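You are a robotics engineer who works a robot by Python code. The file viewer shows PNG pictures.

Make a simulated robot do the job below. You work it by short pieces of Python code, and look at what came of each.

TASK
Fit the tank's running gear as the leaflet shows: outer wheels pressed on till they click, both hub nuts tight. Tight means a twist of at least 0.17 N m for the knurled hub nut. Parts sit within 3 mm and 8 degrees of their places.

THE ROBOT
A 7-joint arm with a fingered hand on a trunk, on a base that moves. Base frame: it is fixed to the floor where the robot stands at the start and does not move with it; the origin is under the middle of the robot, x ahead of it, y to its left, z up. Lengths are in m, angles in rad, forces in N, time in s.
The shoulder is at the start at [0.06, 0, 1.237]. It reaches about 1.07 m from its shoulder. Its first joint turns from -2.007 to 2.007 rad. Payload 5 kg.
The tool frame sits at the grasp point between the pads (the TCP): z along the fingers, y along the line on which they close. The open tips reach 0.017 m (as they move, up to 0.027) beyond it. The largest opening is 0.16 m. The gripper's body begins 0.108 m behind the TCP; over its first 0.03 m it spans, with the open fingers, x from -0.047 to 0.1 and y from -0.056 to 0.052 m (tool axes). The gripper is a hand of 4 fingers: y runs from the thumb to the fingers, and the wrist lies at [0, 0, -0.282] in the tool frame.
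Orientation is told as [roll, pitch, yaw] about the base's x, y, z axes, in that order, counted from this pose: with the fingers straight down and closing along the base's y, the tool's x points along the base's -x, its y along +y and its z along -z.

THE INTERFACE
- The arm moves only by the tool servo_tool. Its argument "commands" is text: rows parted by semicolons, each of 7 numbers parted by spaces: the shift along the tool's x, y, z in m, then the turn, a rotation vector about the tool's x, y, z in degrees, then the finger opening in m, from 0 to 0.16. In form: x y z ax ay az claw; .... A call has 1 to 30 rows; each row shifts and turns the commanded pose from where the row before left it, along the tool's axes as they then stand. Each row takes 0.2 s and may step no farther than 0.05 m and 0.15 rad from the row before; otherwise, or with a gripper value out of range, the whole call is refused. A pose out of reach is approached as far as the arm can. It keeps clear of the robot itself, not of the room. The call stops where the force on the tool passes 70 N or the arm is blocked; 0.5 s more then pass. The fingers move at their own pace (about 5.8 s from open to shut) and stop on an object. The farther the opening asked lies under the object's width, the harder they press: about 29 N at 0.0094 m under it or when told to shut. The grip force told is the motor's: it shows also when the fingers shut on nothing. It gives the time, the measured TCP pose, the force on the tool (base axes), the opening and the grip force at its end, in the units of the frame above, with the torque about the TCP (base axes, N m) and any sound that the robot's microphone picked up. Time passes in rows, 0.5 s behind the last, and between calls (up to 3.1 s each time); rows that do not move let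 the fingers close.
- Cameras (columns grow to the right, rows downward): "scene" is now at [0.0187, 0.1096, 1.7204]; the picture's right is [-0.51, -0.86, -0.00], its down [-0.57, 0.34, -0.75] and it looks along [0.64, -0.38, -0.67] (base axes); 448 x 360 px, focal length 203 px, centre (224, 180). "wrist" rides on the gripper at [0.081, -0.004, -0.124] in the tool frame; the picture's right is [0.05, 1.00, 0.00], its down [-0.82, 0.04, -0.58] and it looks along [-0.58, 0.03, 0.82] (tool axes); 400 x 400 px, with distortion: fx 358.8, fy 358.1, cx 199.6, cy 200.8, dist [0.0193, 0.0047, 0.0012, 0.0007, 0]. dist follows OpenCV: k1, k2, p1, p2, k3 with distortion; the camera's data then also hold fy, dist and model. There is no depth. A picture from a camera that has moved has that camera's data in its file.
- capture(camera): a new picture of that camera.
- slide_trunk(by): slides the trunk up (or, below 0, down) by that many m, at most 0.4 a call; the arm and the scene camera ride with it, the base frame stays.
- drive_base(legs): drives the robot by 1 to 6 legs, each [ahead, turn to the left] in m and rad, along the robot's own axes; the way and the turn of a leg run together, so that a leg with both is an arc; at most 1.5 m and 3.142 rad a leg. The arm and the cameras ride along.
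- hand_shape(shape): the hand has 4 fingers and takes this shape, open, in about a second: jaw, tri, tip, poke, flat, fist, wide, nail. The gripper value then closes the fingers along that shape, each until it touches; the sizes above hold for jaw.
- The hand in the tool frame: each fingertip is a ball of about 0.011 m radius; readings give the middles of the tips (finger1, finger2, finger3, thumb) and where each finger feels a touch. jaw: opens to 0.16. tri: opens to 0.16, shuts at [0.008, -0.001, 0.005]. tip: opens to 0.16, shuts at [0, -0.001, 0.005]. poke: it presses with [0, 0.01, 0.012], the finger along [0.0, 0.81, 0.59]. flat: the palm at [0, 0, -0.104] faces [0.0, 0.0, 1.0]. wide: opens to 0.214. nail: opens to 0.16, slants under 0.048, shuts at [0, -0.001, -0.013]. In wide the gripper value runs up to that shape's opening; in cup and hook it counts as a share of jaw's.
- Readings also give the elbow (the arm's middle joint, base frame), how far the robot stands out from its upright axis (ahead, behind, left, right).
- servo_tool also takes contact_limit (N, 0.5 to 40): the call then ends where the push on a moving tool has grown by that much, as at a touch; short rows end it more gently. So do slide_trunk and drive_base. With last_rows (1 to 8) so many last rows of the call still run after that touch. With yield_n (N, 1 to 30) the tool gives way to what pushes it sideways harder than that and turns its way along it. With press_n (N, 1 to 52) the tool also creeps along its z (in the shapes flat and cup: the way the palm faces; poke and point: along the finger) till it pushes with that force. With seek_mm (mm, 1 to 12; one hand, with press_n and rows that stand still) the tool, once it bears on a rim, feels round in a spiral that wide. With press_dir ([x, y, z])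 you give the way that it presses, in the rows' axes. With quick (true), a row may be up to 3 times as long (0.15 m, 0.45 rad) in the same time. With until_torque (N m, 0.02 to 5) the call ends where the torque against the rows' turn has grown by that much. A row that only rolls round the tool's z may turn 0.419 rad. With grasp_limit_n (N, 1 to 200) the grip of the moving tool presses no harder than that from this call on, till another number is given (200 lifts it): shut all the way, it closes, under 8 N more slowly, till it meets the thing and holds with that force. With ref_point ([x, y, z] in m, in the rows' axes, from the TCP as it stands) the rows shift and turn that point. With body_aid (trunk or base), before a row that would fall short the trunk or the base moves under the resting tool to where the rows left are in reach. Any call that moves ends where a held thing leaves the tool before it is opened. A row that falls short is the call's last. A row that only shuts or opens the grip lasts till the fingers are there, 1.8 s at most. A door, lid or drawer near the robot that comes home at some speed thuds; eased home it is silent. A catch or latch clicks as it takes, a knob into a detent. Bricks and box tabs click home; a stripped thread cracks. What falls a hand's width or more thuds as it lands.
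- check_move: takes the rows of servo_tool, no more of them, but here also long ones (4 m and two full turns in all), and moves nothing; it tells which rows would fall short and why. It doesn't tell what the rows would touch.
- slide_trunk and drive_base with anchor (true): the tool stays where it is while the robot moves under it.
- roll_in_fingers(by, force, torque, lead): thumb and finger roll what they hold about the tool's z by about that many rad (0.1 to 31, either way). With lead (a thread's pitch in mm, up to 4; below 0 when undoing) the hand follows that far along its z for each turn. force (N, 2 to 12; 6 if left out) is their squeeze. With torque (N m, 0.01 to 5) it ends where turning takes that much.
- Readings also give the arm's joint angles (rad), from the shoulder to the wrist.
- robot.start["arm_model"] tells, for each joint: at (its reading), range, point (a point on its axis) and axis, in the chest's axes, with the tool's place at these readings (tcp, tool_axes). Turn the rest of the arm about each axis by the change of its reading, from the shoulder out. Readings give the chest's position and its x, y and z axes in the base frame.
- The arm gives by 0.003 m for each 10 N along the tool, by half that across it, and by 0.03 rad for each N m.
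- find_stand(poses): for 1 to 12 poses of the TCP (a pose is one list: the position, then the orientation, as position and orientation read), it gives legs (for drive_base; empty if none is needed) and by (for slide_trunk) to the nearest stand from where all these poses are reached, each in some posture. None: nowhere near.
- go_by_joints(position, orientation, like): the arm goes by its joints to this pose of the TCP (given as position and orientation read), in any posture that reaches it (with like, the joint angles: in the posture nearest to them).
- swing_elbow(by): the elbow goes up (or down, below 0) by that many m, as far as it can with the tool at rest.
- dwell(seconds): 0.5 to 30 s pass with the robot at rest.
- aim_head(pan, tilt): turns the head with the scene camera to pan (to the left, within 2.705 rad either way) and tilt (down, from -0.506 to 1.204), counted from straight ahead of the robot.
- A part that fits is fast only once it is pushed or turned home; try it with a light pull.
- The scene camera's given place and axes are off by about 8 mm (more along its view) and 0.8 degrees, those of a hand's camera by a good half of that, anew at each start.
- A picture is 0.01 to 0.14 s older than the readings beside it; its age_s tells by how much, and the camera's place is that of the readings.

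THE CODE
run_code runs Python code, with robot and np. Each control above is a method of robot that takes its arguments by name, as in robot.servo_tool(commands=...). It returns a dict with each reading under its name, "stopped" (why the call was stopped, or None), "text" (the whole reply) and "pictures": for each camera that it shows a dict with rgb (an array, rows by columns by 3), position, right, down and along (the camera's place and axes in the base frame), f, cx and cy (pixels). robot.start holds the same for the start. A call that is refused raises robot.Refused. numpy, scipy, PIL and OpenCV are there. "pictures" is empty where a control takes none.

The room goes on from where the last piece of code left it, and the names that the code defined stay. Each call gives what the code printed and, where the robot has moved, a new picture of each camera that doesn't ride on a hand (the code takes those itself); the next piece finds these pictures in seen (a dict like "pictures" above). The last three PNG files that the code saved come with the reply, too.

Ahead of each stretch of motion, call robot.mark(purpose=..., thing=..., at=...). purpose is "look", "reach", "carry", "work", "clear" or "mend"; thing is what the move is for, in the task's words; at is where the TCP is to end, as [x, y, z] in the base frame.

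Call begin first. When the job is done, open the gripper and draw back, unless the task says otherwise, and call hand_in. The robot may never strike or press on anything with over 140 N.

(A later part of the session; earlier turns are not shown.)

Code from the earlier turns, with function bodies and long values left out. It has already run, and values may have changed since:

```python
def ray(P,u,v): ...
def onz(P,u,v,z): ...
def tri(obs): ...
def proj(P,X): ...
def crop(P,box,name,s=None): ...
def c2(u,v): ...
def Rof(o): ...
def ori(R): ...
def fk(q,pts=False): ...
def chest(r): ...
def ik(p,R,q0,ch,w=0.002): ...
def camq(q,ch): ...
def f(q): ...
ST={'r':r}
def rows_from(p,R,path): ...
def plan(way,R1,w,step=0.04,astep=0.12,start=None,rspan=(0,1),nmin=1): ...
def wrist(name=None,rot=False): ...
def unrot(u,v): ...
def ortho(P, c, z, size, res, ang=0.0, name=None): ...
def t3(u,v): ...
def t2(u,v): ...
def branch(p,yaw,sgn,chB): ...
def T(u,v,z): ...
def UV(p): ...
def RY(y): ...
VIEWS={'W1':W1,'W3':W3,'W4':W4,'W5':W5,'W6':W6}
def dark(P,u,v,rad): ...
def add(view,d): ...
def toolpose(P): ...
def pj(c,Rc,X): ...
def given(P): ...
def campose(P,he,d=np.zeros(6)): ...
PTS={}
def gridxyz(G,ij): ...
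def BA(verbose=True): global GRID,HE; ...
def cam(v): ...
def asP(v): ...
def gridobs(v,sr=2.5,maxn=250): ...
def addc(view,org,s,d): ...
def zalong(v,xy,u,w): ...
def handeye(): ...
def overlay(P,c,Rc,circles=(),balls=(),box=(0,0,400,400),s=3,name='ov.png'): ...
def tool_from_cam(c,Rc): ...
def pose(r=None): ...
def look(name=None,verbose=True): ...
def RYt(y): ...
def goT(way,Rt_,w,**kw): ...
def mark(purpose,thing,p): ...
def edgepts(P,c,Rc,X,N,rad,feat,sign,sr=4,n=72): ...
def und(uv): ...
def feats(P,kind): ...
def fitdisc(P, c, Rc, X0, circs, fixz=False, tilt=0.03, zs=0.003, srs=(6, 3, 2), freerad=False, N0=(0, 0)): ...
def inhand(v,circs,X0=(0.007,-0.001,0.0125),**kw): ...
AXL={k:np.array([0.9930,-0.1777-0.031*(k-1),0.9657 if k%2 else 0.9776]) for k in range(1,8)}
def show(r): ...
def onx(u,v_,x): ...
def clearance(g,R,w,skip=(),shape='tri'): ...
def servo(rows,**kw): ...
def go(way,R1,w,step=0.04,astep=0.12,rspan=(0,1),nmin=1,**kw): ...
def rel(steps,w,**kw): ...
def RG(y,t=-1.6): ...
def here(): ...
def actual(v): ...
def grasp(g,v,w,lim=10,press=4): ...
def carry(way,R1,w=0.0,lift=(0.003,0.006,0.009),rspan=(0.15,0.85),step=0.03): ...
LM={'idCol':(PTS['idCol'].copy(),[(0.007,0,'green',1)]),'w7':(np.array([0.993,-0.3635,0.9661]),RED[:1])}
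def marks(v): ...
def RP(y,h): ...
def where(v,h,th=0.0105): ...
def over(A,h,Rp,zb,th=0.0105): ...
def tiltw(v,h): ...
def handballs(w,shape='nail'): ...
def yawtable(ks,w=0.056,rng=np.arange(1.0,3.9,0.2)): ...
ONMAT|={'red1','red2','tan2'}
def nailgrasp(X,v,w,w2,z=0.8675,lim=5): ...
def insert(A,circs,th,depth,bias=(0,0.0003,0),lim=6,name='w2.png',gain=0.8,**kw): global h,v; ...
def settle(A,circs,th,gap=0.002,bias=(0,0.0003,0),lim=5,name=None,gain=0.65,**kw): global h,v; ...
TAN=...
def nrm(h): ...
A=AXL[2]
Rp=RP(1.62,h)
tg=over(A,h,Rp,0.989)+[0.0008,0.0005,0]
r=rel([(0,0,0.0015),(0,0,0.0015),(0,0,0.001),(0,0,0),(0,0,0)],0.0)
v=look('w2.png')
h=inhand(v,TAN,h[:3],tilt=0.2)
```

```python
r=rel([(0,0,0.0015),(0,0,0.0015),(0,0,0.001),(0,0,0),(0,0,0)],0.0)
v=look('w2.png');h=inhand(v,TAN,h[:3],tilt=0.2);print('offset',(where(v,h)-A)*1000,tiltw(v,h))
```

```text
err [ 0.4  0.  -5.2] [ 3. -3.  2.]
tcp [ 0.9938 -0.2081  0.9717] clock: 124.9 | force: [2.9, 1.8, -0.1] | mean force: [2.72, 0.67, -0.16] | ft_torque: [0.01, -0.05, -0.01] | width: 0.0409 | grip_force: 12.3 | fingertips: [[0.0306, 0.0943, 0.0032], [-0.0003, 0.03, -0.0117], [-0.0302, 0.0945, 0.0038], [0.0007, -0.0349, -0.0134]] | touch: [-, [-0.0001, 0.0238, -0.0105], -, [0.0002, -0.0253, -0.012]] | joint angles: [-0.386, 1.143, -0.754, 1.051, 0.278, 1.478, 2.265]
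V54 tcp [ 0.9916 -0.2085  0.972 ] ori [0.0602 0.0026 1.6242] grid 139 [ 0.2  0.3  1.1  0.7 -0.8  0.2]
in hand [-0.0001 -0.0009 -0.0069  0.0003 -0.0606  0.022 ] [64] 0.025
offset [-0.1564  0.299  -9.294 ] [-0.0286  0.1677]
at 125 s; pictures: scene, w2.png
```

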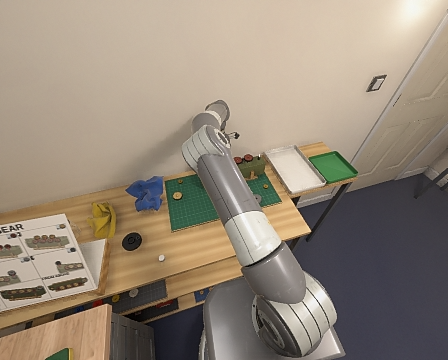

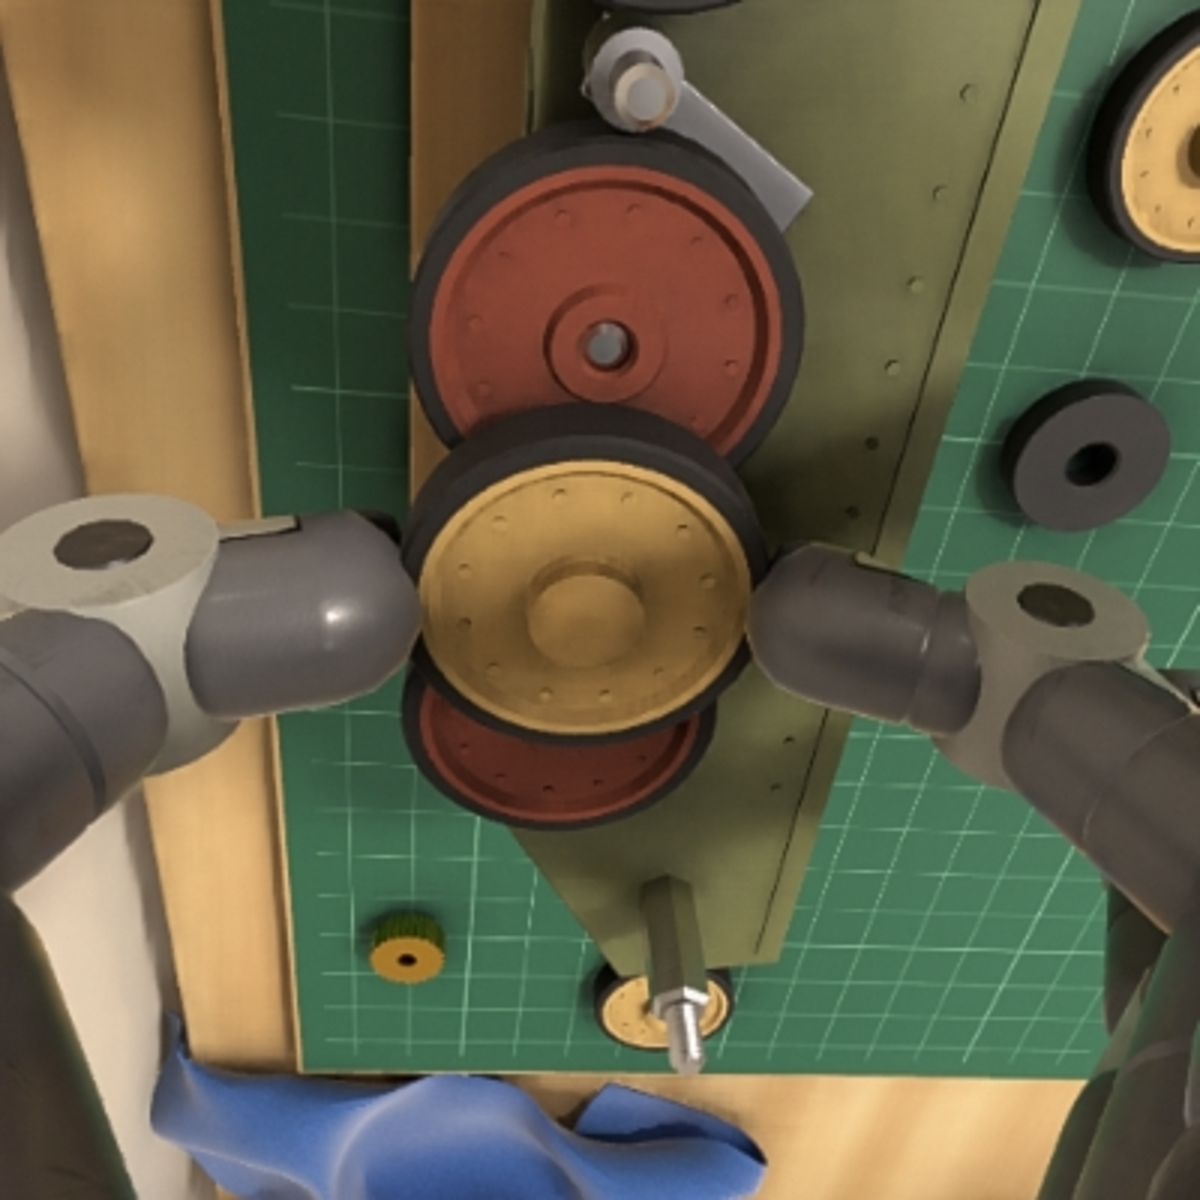

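```python
r=rel([(0,0,0.0013),(0,0,0.0012),(0,0,0),(0,0,0)],0.0)
v=look('w2.png');h=inhand(v,TAN,h[:3],tilt=0.2);print('offset',(where(v,h)-A)*1000,tiltw(v,h))
if (where(v,h)-A)[2]<-0.0088 and r.get('mean force',r['force'])[2]<-1.2:
    mark('clear','tan outer wheel',here()+[0,0,0.03])
    r=rel([(0,0,0),(0,0,0.001)],0.055)
    v=look('w2.png');print(fitdisc(VIEWS[v],*cam(v),A+[0,0,0.001],TAN,tilt=0.3,zs=0.01))
    ST['cmd']=(np.r_[ST['cmd'][0][:2],r['position'][2]+0.001],ST['cmd'][1])
```

```text
err [-0.3 -0.2 -5.5] [3. 3. 1.]
tcp [ 0.9931 -0.2083  0.9731] clock: 125.8 | force: [1.3, 1.3, -3.8] | mean force: [1.22, 1.43, -3.61] | ft_torque: [0.0, 0.09, 0.01] | width: 0.0449 | grip_force: 11.8 | fingertips: [[0.0306, 0.0943, 0.0032], [-0.0003, 0.03, -0.0117], [-0.0297, 0.0953, 0.0051], [0.0007, -0.0349, -0.0134]] | touch: [-, [-0.0002, 0.0238, -0.009], -, [-0.0003, -0.0254, -0.0116]] | joint angles: [-0.384, 1.143, -0.756, 1.045, 0.274, 1.487, 2.265]
V55 tcp [ 0.9918 -0.2086  0.9735] ori [0.0634 0.0014 1.624 ] grid 142 [-1.3  0.6  0.2 -0.7 -0.5 -0.2]
in hand [-0.0002 -0.0009 -0.0053  0.0006 -0.0648  0.022 ] [63] 0.029
offset [-0.0109  0.2893 -9.4052] [-0.0863  0.1133]
   err [-0.7 -1.4 -3.4] [ 2. -2.  2.]
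tcp [ 0.9927 -0.2095  0.9754] clock: 127.9 | force: [0.0, -0.4, 0.1] | ft_torque: [-0.02, -0.01, 0.0] | width: 0.0548 | grip_force: 0.1 | fingertips: [[0.0304, 0.1212, -0.0117], [0.0005, 0.0383, -0.0057], [-0.03, 0.1244, -0.0154], [0.0003, -0.0398, -0.0089]] | joint angles: [-0.384, 1.14, -0.756, 1.049, 0.272, 1.487, 2.264]
V56 tcp [ 0.9912 -0.2094  0.9759] ori [0.062  0.0024 1.6243] grid 152 [ 0.2 -0.9  0.1 -0.  -1.4 -0.2]
(array([ 0.9929, -0.2082,  0.9789, -0.0013,  0.0046,  0.022 ]), [72], np.float64(0.027317744790963938))
at 128 s; pictures: scene, w2.png
```

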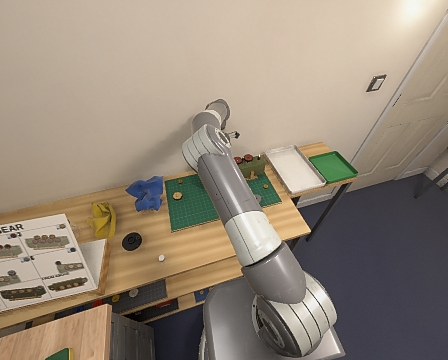

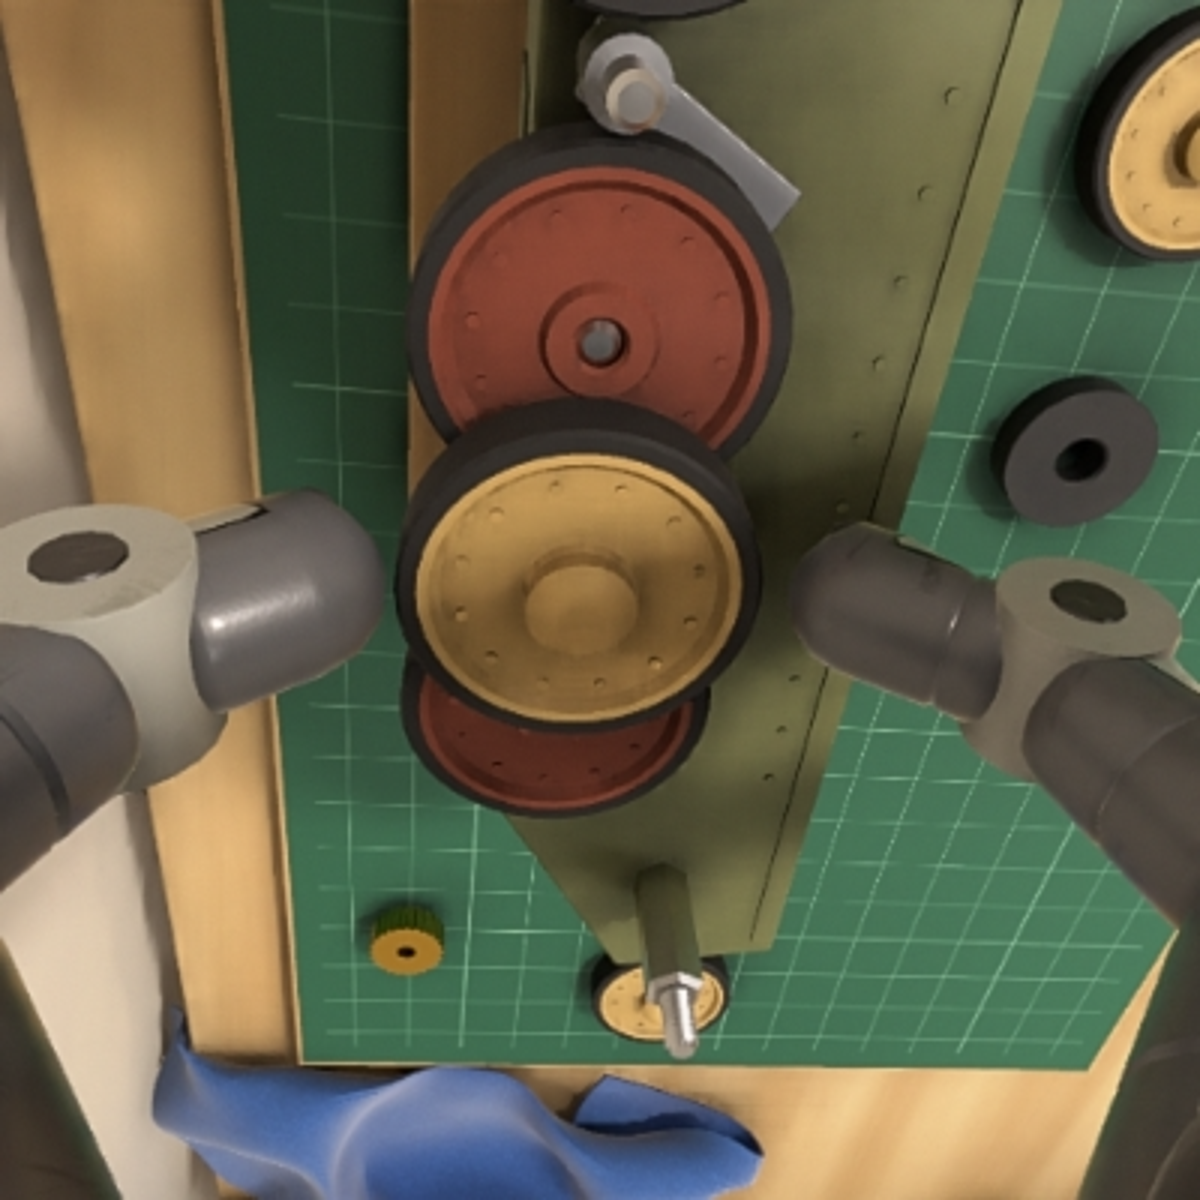

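```python
LM['t2']=(np.array([0.9929,-0.2085,0.9789]),TAN);LM.pop('w1');LM.pop('w3')
PTS['tan1']=np.array([0.9348,0.0418,0.8664])
Rg=RG(1.85,-0.5);g=PTS['tan1']-Rg@np.array([0,-0.001,0]);g[2]=0.8675;print(clearance(g-[0,0,.005],Rg,0.055,['tan1']))
mark('reach','tan outer wheel',g)
r=goT([here()+[0,0,0.03],(0.982,-0.16,1.025),(0.945,-0.01,1.0),g+[0,0,0.06],g+[0.001,0.0008,0.016]],Rg,0.055,step=0.035,rspan=(0.2,0.8))
v=look('w1.png')
X,n_,e=fitdisc(VIEWS[v],*cam(v),PTS['tan1'],TAN,fixz=True,freerad=True);print(X,n_,e)
if not r['stopped'] and np.linalg.norm(X[:2]-PTS['tan1'][:2])<0.002:
    ok=nailgrasp(X,v,0.055,0.051)
    v=look('w2.png');h=inhand(v,TAN,(0,-0.001,-0.006),tilt=0.2)
```

```text
(np.float64(0.0265), 'box4_5')
   err [ 1.  -1.7 -2.1] [-1.  2.  0.]
tcp [0.9359 0.0407 0.8814] clock: 131.2 | force: [-0.7, -0.6, -0.2] | ft_torque: [0.0, 0.0, -0.02] | width: 0.0552 | grip_force: 0.0 | fingertips: [[0.0301, 0.125, -0.0154], [0.0005, 0.0383, -0.0057], [-0.0291, 0.1245, -0.0155], [0.0003, -0.0398, -0.0089]] | joint angles: [-0.782, 1.164, -0.67, 1.26, 0.445, 1.15, 2.44]
V57 tcp [0.9339 0.0407 0.8817] ori [0.0125 0.0006 1.8499] grid 53 [-0.8 -0.2 -0.  -1.1 -0.1  1.2]
[0.9349 0.0415 0.8664 0.0014 0.0002 0.022 ] [72] 0.022444157937701048
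   err [-0.4 -0.3 -1. ] [-1.  2.  0.]
tcp [0.9346 0.0426 0.868 ] clock: 132.4 | force: [0.3, -0.5, -0.1] | ft_torque: [-0.02, 0.02, -0.01] | width: 0.0552 | grip_force: 0.1 | fingertips: [[0.0301, 0.125, -0.0154], [0.0005, 0.0383, -0.0057], [-0.0291, 0.1245, -0.0155], [0.0003, -0.0398, -0.0089]] | joint angles: [-0.78, 1.187, -0.663, 1.251, 0.459, 1.131, 2.445]
   err [-1.6 -0.1  0. ] [-1.  8. -1.]
tcp [0.9332 0.0427 0.8638] clock: 133.7 | force: [-2.4, -0.4, 3.1] | mean force: [-1.3, 0.2, 1.63] | ft_torque: [-0.06, 0.33, 0.01] | width: 0.0511 | grip_force: 3.4 | fingertips: [[0.0303, 0.1102, -0.0034], [-0.0003, 0.0336, -0.0093], [-0.0299, 0.1106, -0.0024], [-0.0002, -0.0362, -0.0123]] | touch: [[0.0301, 0.1096, 0.0059], [-0.0016, 0.0241, -0.0075], [-0.0294, 0.1091, 0.0059], [0.002, -0.0246, -0.0105]] | joint angles: [-0.777, 1.197, -0.66, 1.243, 0.457, 1.138, 2.447]
   err [-1.7 -0.2  0. ] [-2. 13.  0.]
tcp [0.9329 0.0427 0.8642] clock: 134.6 | force: [-3.3, 0.7, 5.1] | mean force: [-2.8, -0.4, 3.13] | ft_torque: [-0.06, 0.5, 0.03] | width: 0.0499 | grip_force: 4.8 | fingertips: [[0.0298, 0.1076, -0.0021], [0.0004, 0.0315, -0.01], [-0.0309, 0.1073, -0.0023], [-0.0002, -0.0362, -0.0123]] | touch: [[0.0311, 0.1079, 0.0072], [-0.0007, 0.0248, -0.0087], [-0.0295, 0.1078, 0.0061], [0.0024, -0.0249, -0.0105]] | joint angles: [-0.775, 1.199, -0.661, 1.236, 0.45, 1.15, 2.449]
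V58 tcp [0.9316 0.0423 0.8642] ori [0.0244 0.0004 1.8492] grid 39 [-1.1 -0.1 -0.5 -1.  -0.3  1.6]
in hand [ 0.0013 -0.001  -0.0046 -0.0278 -0.0322  0.022 ] [72] 0.024
at 135 s; pictures: scene, w1.png, w2.png
```

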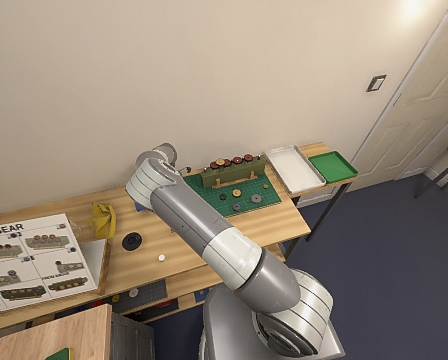

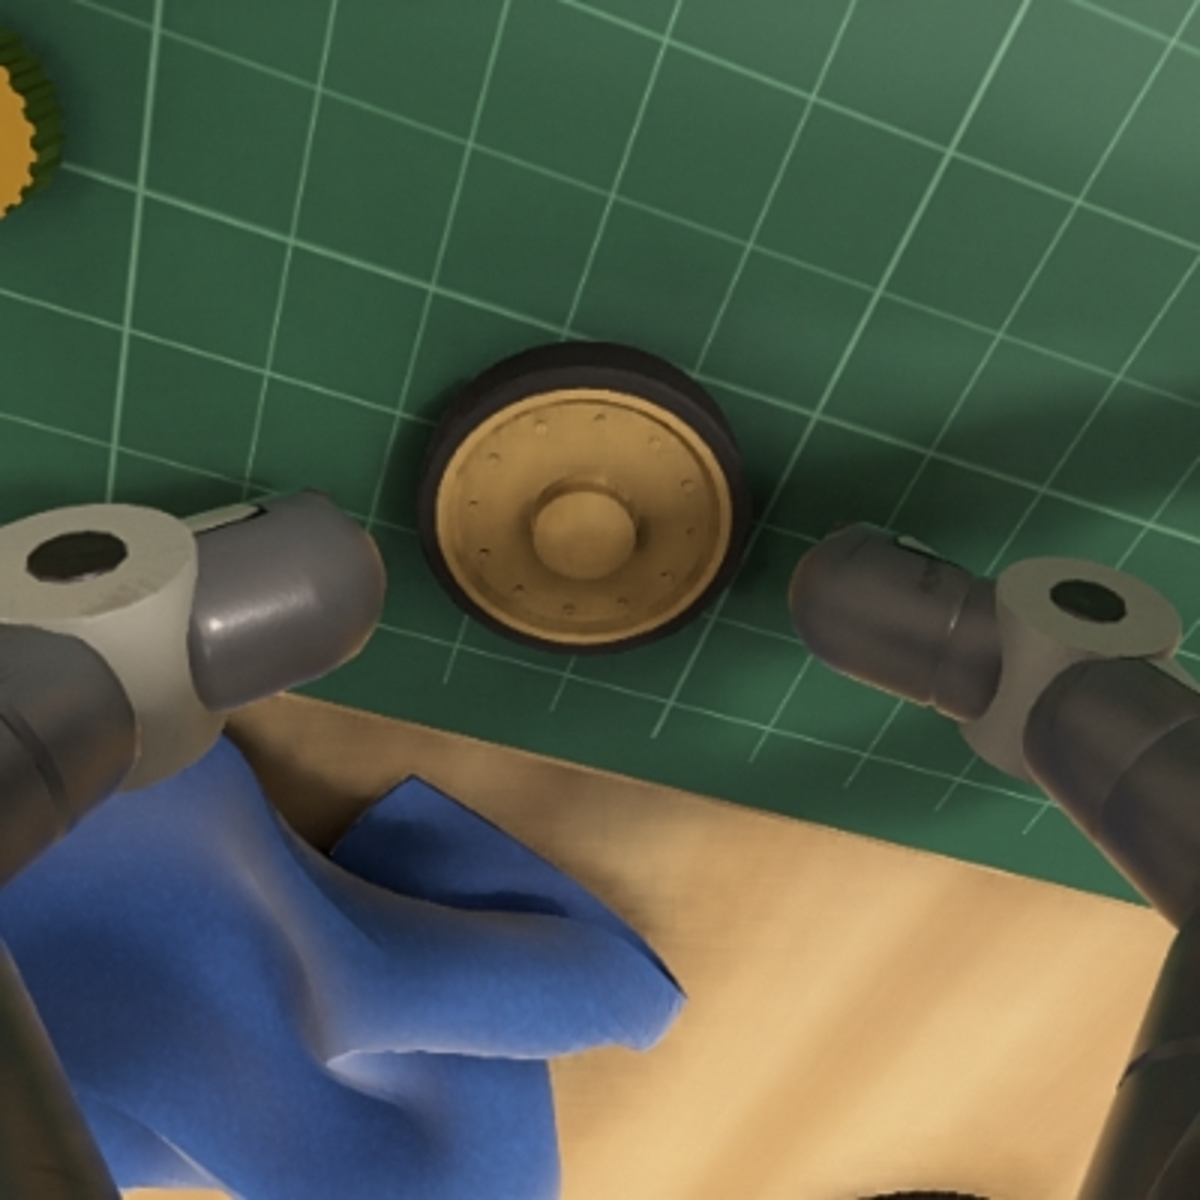

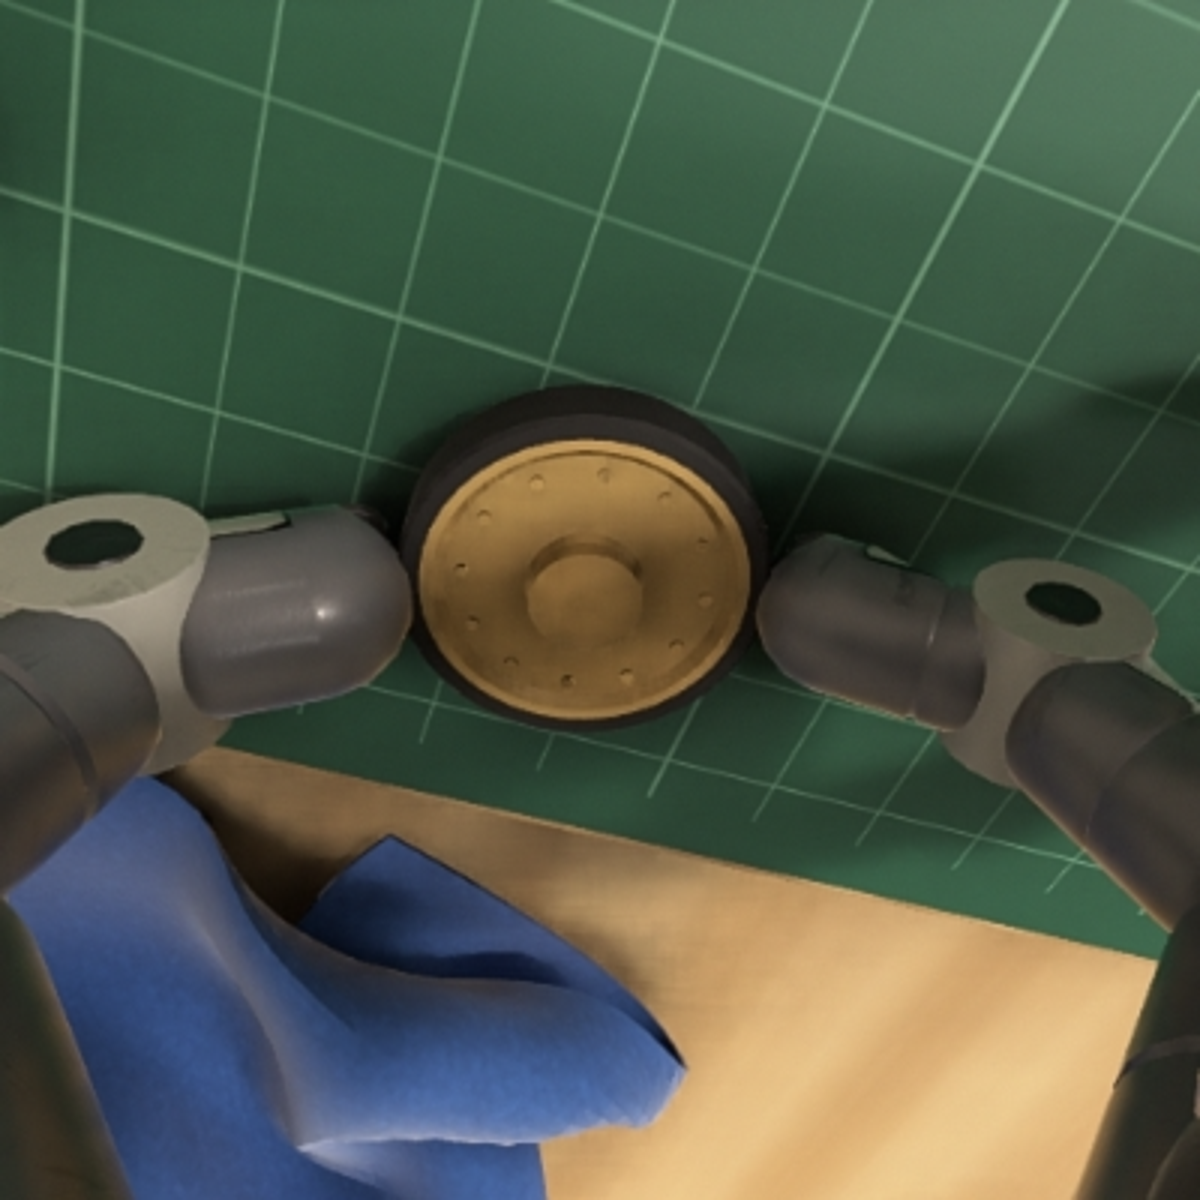

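```python
ONMAT.discard('tan1')
def fit_outer(A):
    global v,h,r
    v=look('w1.png');h=inhand(v,TAN,h[:3],tilt=0.2);o=where(v,h)-A;print('offset',o*1000,tiltw(v,h));marks(v)
    if r['stopped'] or np.linalg.norm(o[:2])>0.003 or np.abs(tiltw(v,h)).max()>2: return
    if np.linalg.norm(o[:2]-[0,0.0003])>0.0009:
        r=settle(A,TAN,0.0105,name='w2.png')
        if r['stopped'] or np.linalg.norm((where(v,h)-A)[:2])>0.0018:return
    r=insert(A,TAN,0.0105,0.0085,lim=5)
    if (where(v,h)-A)[2]>-0.006:return
    mark('work','tan outer wheel',here()-[0,0,0.002])
    r=servo(['0 0 0 0 0 0 0']*6,grasp_limit_n=12,press_n=10,press_dir=nrm(h).tolist());show(r)
    ST['cmd']=(ST['cmd'][0]-[0,0,0.0004*r['force'][2]],ST['cmd'][1])
    v=look('w2.png');h=inhand(v,TAN,h[:3],tilt=0.2);print('offset',(where(v,h)-A)*1000,tiltw(v,h))
    if 'snap' not in r['text']:return
    r=rel([(0,0,0.004),(0,0,0.0035),(0,0,0.0022),(0,0,0),(0,0,0)],0.0)
    v=look('w2.png');h=inhand(v,TAN,h[:3]+[0,0,0.003],tilt=0.2);print('offset',(where(v,h)-A)*1000,tiltw(v,h))
    if (where(v,h)-A)[2]<-0.0087 and r.get('mean force',r['force'])[2]<-1.0:
        mark('clear','tan outer wheel',here()+[0,0,0.03])
        r=rel([(0,0,0),(0,0,0.001)],0.055)
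        v=look('w2.png');print(fitdisc(VIEWS[v],*cam(v),A+[0,0,0.001],TAN,tilt=0.3,zs=0.01));return True
A=AXL[4];Rp=RP(1.62,h);tg=over(A,h,Rp,0.987)+[0.0008,0.0005,0]
mark('carry','tan outer wheel',over(A,h,Rp,0.9686))
r=carry([here()+[0.002,-0.008,0.085],(0.95,-0.04,1.02),(0.982,-0.21,1.026),tg+[0,0,0.016],tg],Rp,lift=(0.004,0.008,0.01),step=0.035,rspan=(0.2,0.8))
print(fit_outer(A))
```

```text
err [-0.4 -0.2 -1.8] [ 1. -4. -4.]
tcp [ 0.9921 -0.2694  0.9911] clock: 139.1 | force: [-0.5, 0.7, -0.4] | ft_torque: [0.03, 0.0, 0.04] | width: 0.0501 | grip_force: 4.5 | fingertips: [[0.0299, 0.0998, 0.0011], [0.0004, 0.0315, -0.01], [-0.0296, 0.0994, 0.0018], [-0.0004, -0.0364, -0.0131]] | touch: [-, [-0.0013, 0.0231, -0.0089], -, [0.002, -0.0262, -0.0117]] | joint angles: [-0.323, 1.107, -0.768, 1.079, 0.274, 1.443, 2.21]
V59 tcp [ 0.9898 -0.2694  0.9908] ori [0.0285 0.0269 1.6151] grid 198 [-0.6  0.9  1.5 -0.1  0.1  0.1]
in hand [ 0.0013 -0.0006 -0.0052 -0.0312 -0.0579  0.022 ] [72] 0.032
offset [-2.0914  0.249   7.9186] [-1.6721 -0.3205]
   t2 [ 0.14 -0.1 ] 21.96 [72] 0.03
   err [ 0.3 -0.4 -2.6] [ 1. -4. -4.]
tcp [ 0.9942 -0.2695  0.9842] clock: 140.1 | force: [0.5, -0.5, -0.8] | ft_torque: [0.01, -0.02, -0.01] | width: 0.0501 | grip_force: 4.4 | fingertips: [[0.0299, 0.0998, 0.0011], [0.0004, 0.0315, -0.01], [-0.0296, 0.0994, 0.0018], [-0.0004, -0.0364, -0.0131]] | touch: [-, [-0.0013, 0.024, -0.0088], -, [0.002, -0.025, -0.0118]] | joint angles: [-0.316, 1.121, -0.764, 1.066, 0.279, 1.44, 2.213]
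V60 tcp [ 0.9919 -0.2698  0.9845] ori [0.0293 0.0268 1.6149] grid 180 [-0.9  0.6  0.8  0.2 -0.8  1.1]
in hand [ 0.0013 -0.0006 -0.0052 -0.0312 -0.0587  0.022 ] [72] 0.03
offset [ 0.0083 -0.2011  1.6113] [-1.6657 -0.3235]
   err [-0.  -0.2 -1.7] [ 2. -3. -4.]
tcp [ 0.9939 -0.269   0.9745] clock: 141.8 | force: [-0.3, -0.4, 1.2] | ft_torque: [0.01, 0.0, 0.0] | width: 0.05 | grip_force: 5.2 | fingertips: [[0.0299, 0.0998, 0.0011], [0.0004, 0.0315, -0.01], [-0.0296, 0.0994, 0.0018], [0.0004, -0.0351, -0.013]] | touch: [-, [-0.0003, 0.0257, -0.0091], -, [0.0015, -0.0247, -0.0119]] | joint angles: [-0.316, 1.134, -0.761, 1.066, 0.291, 1.422, 2.218]
V61 tcp [ 0.9921 -0.2687  0.9751] ori [0.027  0.0272 1.6147] grid 160 [-0.6  0.3  0.5 -0.1  0.9  0.8]
in hand [ 0.0014 -0.0004 -0.0055  0.0038 -0.0565  0.022 ] [72] 0.025
offset [ 0.0487  0.4652 -7.517 ] [-1.7628  1.7002]
   err [ 1.2 -0.8  0. ] [-0. -5. -0.]
tcp [ 0.9951 -0.2696  0.9696] clock: 143.1 | force: [-0.3, 0.0, 8.9] | mean force: [-1.27, -0.47, 5.76] | ft_torque: [0.02, 0.09, 0.06] | width: 0.0416 | grip_force: 12.3 | fingertips: [[0.0296, 0.0947, 0.0038], [0.0001, 0.0332, -0.0117], [-0.0302, 0.0954, 0.0034], [0.0005, -0.0339, -0.0135]] | touch: [-, [-0.0007, 0.0248, -0.0118], -, [0.0007, -0.0237, -0.0138]] | joint angles: [-0.314, 1.141, -0.757, 1.065, 0.297, 1.414, 2.22] | heard: snap
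V62 tcp [ 0.9926 -0.269   0.9701] ori [0.0261 0.028  1.6172] grid 151 [-0.4  0.2  0.5 -0.8 -0.5  0.3]
in hand [ 0.0014  0.     -0.0086 -0.0244 -0.0277  0.022 ] [66] 0.031
offset [-0.1295  0.503  -9.3583] [-0.0991  0.2031]
   err [-0.1 -0.7 -1.9] [ 0.  1. -3.]
tcp [ 0.994  -0.2696  0.9738] clock: 144.2 | force: [0.0, -0.7, -3.4] | mean force: [-0.25, -0.78, -3.7] | ft_torque: [0.04, 0.02, 0.09] | width: 0.0402 | grip_force: 12.2 | fingertips: [[0.0296, 0.0947, 0.0038], [-0.0001, 0.0327, -0.0109], [-0.0302, 0.0954, 0.0034], [0.0004, -0.0342, -0.0135]] | touch: [-, [-0.0016, 0.0248, -0.0104], -, [0.0008, -0.0243, -0.0115]] | joint angles: [-0.314, 1.136, -0.759, 1.063, 0.29, 1.424, 2.218]
V63 tcp [ 0.9927 -0.2691  0.9732] ori [0.0307 0.0265 1.6161] grid 157 [-0.  -0.   0.2 -0.8 -0.3  1.4]
in hand [ 0.0014  0.0001 -0.0055 -0.024  -0.0327  0.022 ] [66] 0.029
offset [-0.1115  0.3086 -9.3657] [-0.121   0.1394]
   err [-0.1  0.5 -0.1] [ 1. -4. -4.]
tcp [ 0.994  -0.2686  0.9764] clock: 146.1 | force: [0.2, -0.1, 1.0] | ft_torque: [0.0, -0.01, 0.0] | width: 0.0546 | grip_force: 0.1 | fingertips: [[0.03, 0.1201, -0.0114], [0.0, 0.0372, -0.0065], [-0.0295, 0.1223, -0.013], [-0.0001, -0.0402, -0.0079]] | joint angles: [-0.316, 1.133, -0.761, 1.066, 0.29, 1.424, 2.218]
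V64 tcp [ 0.9925 -0.2691  0.9756] ori [0.028  0.0276 1.615 ] grid 176 [-0.6 -0.2  0.9 -1.6 -0.1 -0.6]
(array([ 0.9929, -0.2702,  0.9787, -0.0012,  0.0035,  0.022 ]), [72], np.float64(0.025464662392735496))
True
at 146 s; pictures: scene, w1.png, w2.png
```

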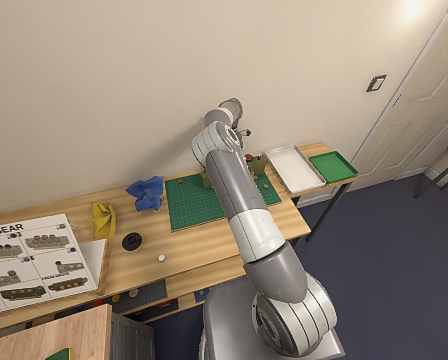

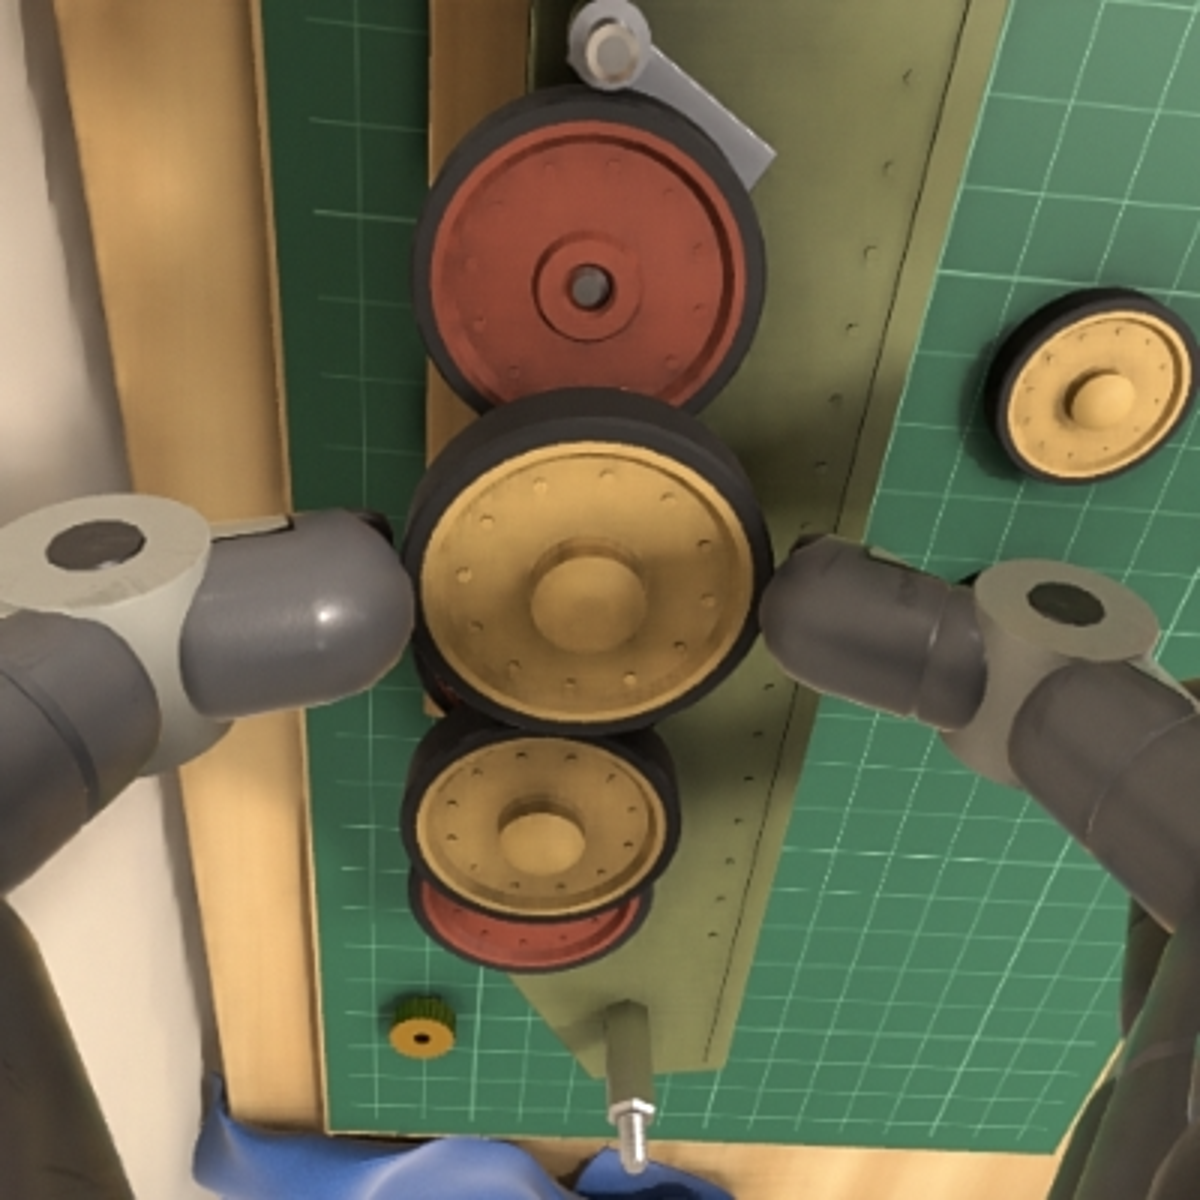

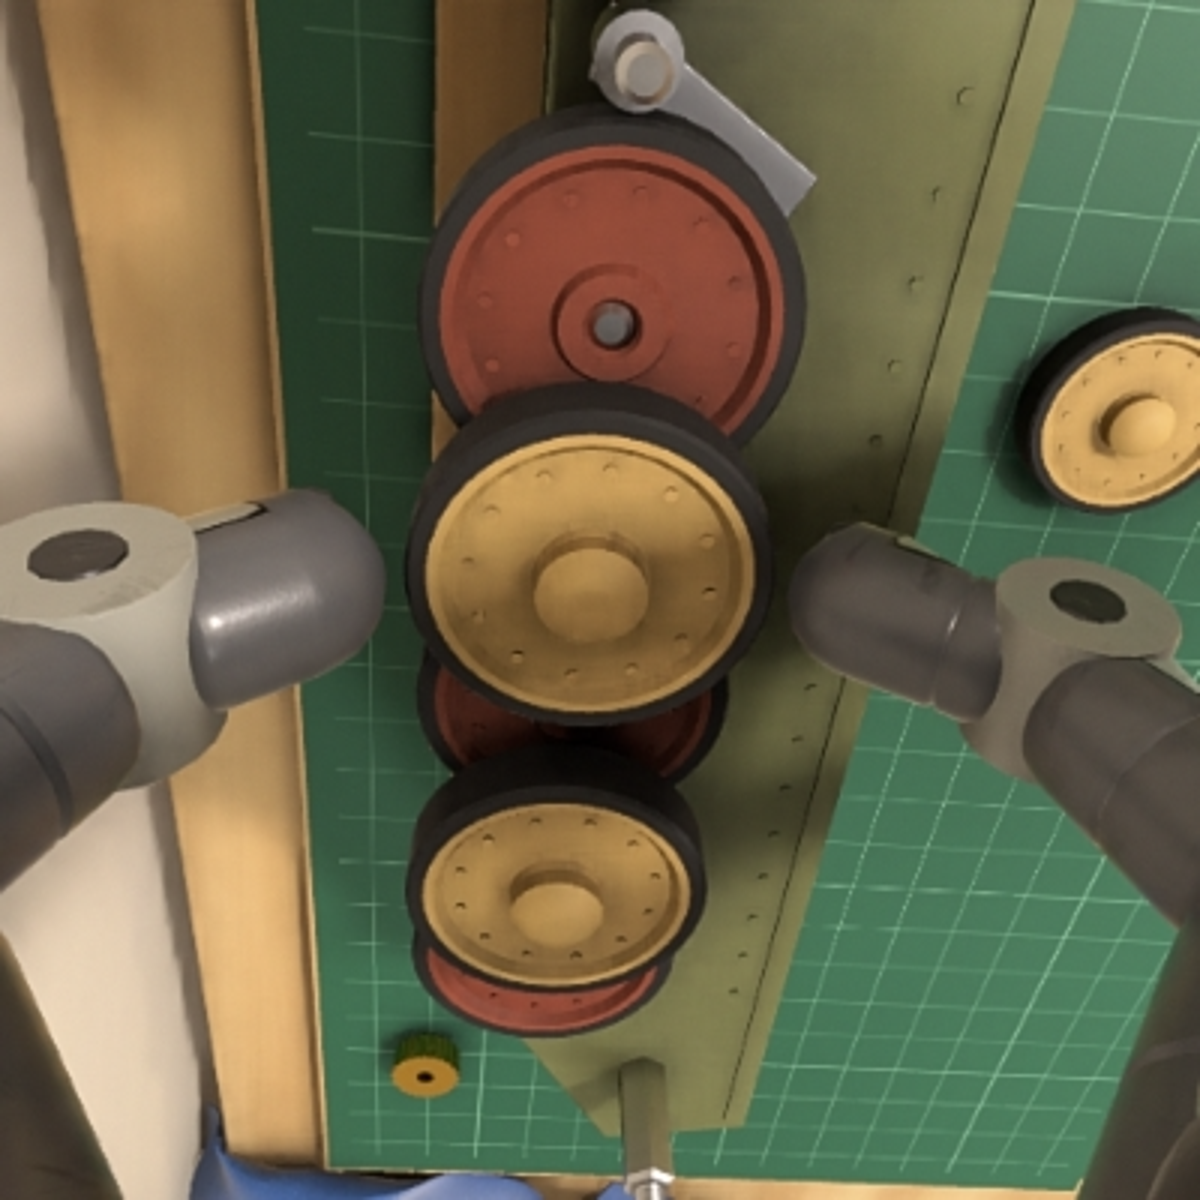

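```python
LM['t4']=(np.array([0.9929,-0.2704,0.9788]),TAN);LM.pop('w5')
Rg=RG(3.22,0);g=PTS['tan3']-Rg@np.array([0,-0.001,0]);g[2]=0.8675;print(clearance(g-[0,0,.004],Rg,0.055,['tan3','black']))
mark('reach','tan outer wheel',g)
r=goT([here()+[0,0,0.03],(0.96,-0.266,1.028),(0.88,-0.257,1.015),g+[0,0,0.085],g+[0.0005,0.0005,0.02]],Rg,0.055,step=0.03,astep=0.14,rspan=(0.12,0.72))
v=look('w1.png')
X,n_,e=fitdisc(VIEWS[v],*cam(v),PTS['tan3'],TAN,fixz=True,freerad=True);print(X,n_,e)
```

```text
(np.float64(0.0085), 'box0_6')
   err [-0.3  1.  -1.6] [-1.  2. -1.]
tcp [ 0.8593 -0.2543  0.8859] clock: 151.2 | force: [0.5, -0.4, -0.8] | ft_torque: [-0.01, 0.01, 0.03] | width: 0.0548 | grip_force: 0.1 | fingertips: [[0.0306, 0.1234, -0.0126], [-0.0002, 0.0376, -0.0058], [-0.0296, 0.1244, -0.015], [-0.0001, -0.0402, -0.0079]] | joint angles: [-0.176, 0.864, -0.323, 1.696, 0.215, 0.754, 0.831]
V65 tcp [ 0.8591 -0.254   0.8867] ori [ 0.0013 -0.001  -3.0641] grid 48 [ 0.4  0.   0.5  0.4 -0.5 -0.8]
[ 0.859  -0.2549  0.8664 -0.0025  0.0002  0.022 ] [72] 0.020896090932491854
at 151 s; pictures: scene, w1.png
```

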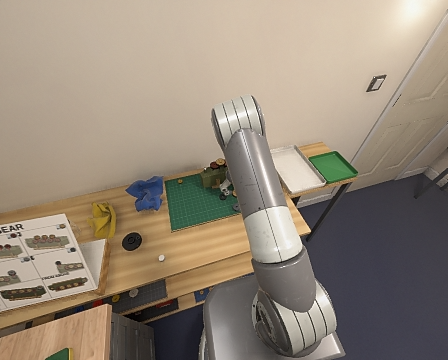

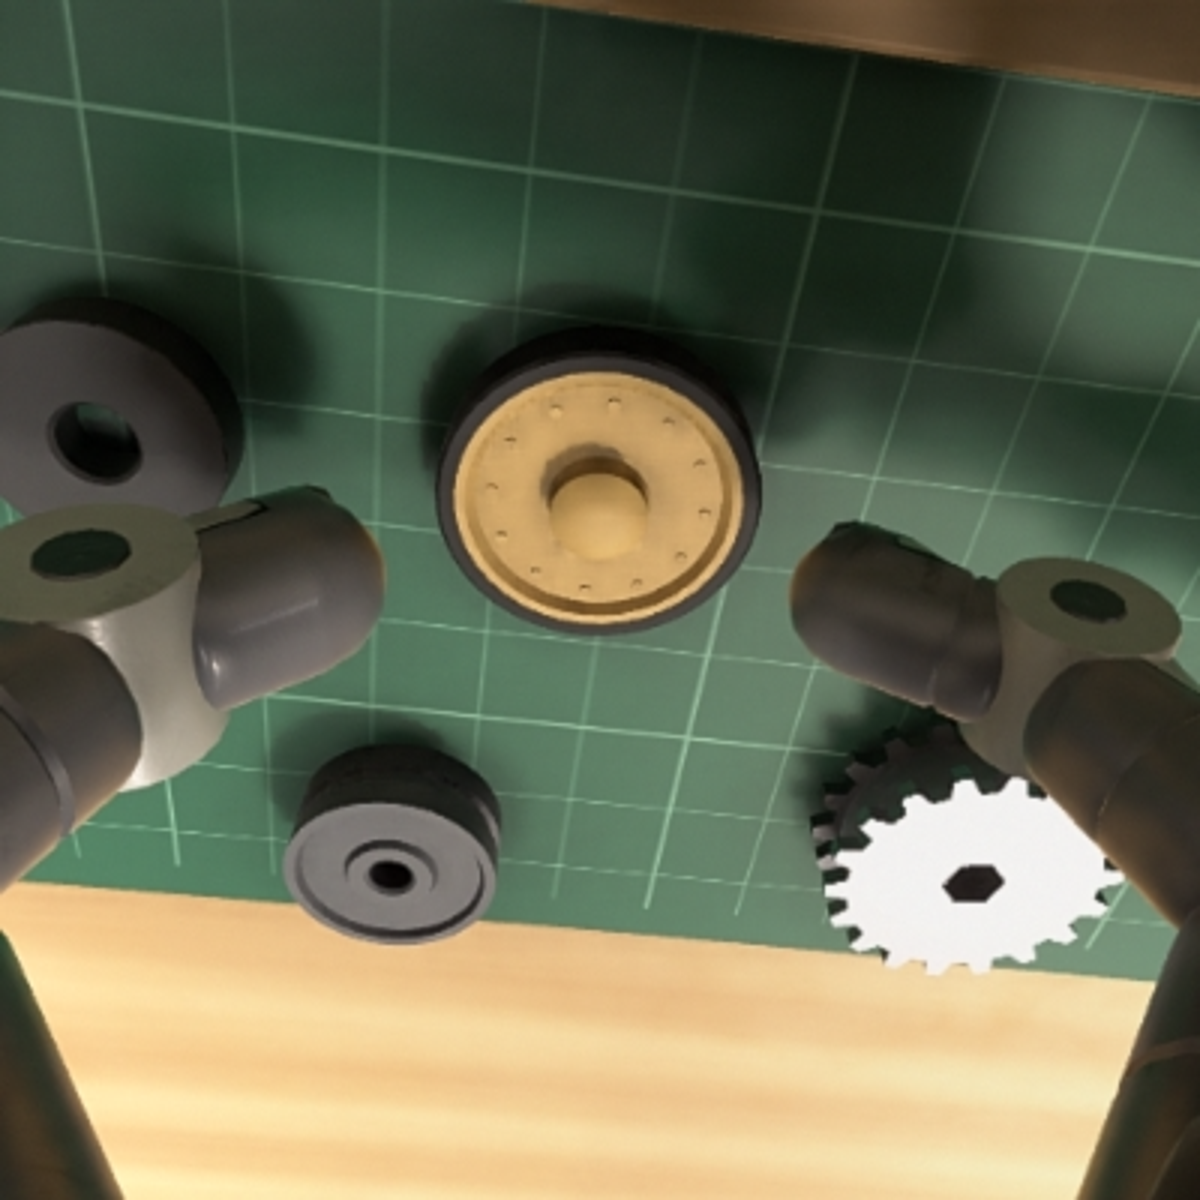

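```python
vB=v
ok=nailgrasp(X,v,0.055,0.051)
v=look('w2.png');h=inhand(v,TAN,(0,-0.001,-0.006),tilt=0.2)
```

```text
err [ 0.5 -0.2 -1.9] [-1.  1. -1.]
tcp [ 0.8597 -0.2572  0.8661] clock: 152.5 | force: [0.5, 0.3, 0.3] | ft_torque: [-0.01, -0.03, -0.01] | width: 0.0548 | grip_force: 0.0 | fingertips: [[0.0306, 0.1234, -0.0126], [-0.0002, 0.0376, -0.0058], [-0.0296, 0.1244, -0.015], [-0.0001, -0.0402, -0.0079]] | joint angles: [-0.161, 0.899, -0.309, 1.688, 0.236, 0.721, 0.827]
   err [-0.2 -0.1  0. ] [-1.  1. -1.]
tcp [ 0.8591 -0.2571  0.8636] clock: 153.8 | force: [-1.5, -0.8, 4.2] | mean force: [-0.07, -0.2, 1.87] | ft_torque: [-0.14, 0.03, -0.01] | width: 0.0501 | grip_force: 2.4 | fingertips: [[0.0292, 0.113, -0.0059], [-0.0004, 0.0334, -0.0103], [-0.0303, 0.114, -0.0069], [0.0, -0.0361, -0.0118]] | touch: [[0.0298, 0.114, 0.0043], [0.0003, 0.0242, -0.0102], [-0.0298, 0.1141, 0.0043], [0.0013, -0.0604, -0.0075]] | joint angles: [-0.159, 0.909, -0.307, 1.684, 0.239, 0.714, 0.827]
   err [-0.2 -1.4  0. ] [-9. -2. -3.]
tcp [ 0.8591 -0.2584  0.8638] clock: 154.8 | force: [-0.7, -3.3, 4.0] | mean force: [-0.52, -2.19, 3.36] | ft_torque: [-0.51, 0.06, -0.05] | width: 0.0458 | grip_force: 4.5 | fingertips: [[0.0296, 0.111, -0.004], [0.0006, 0.0326, -0.0112], [-0.0306, 0.1118, -0.0038], [-0.0002, -0.0362, -0.0143]] | touch: [[0.0297, 0.1109, 0.0051], [-0.0007, 0.0238, -0.0105], [-0.03, 0.1121, 0.0041], [0.002, -0.0258, -0.0125]] | joint angles: [-0.168, 0.908, -0.314, 1.688, 0.239, 0.707, 0.838]
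V66 tcp [ 0.859  -0.2568  0.864 ] ori [ 0.0113  0.0036 -3.0672] grid 21 [ 0.6 -0.   0.2  0.5  0.   0.2]
in hand [ 0.0006 -0.0008 -0.0065 -0.0173 -0.0315  0.022 ] [72] 0.03
at 155 s; pictures: scene, w2.png
```

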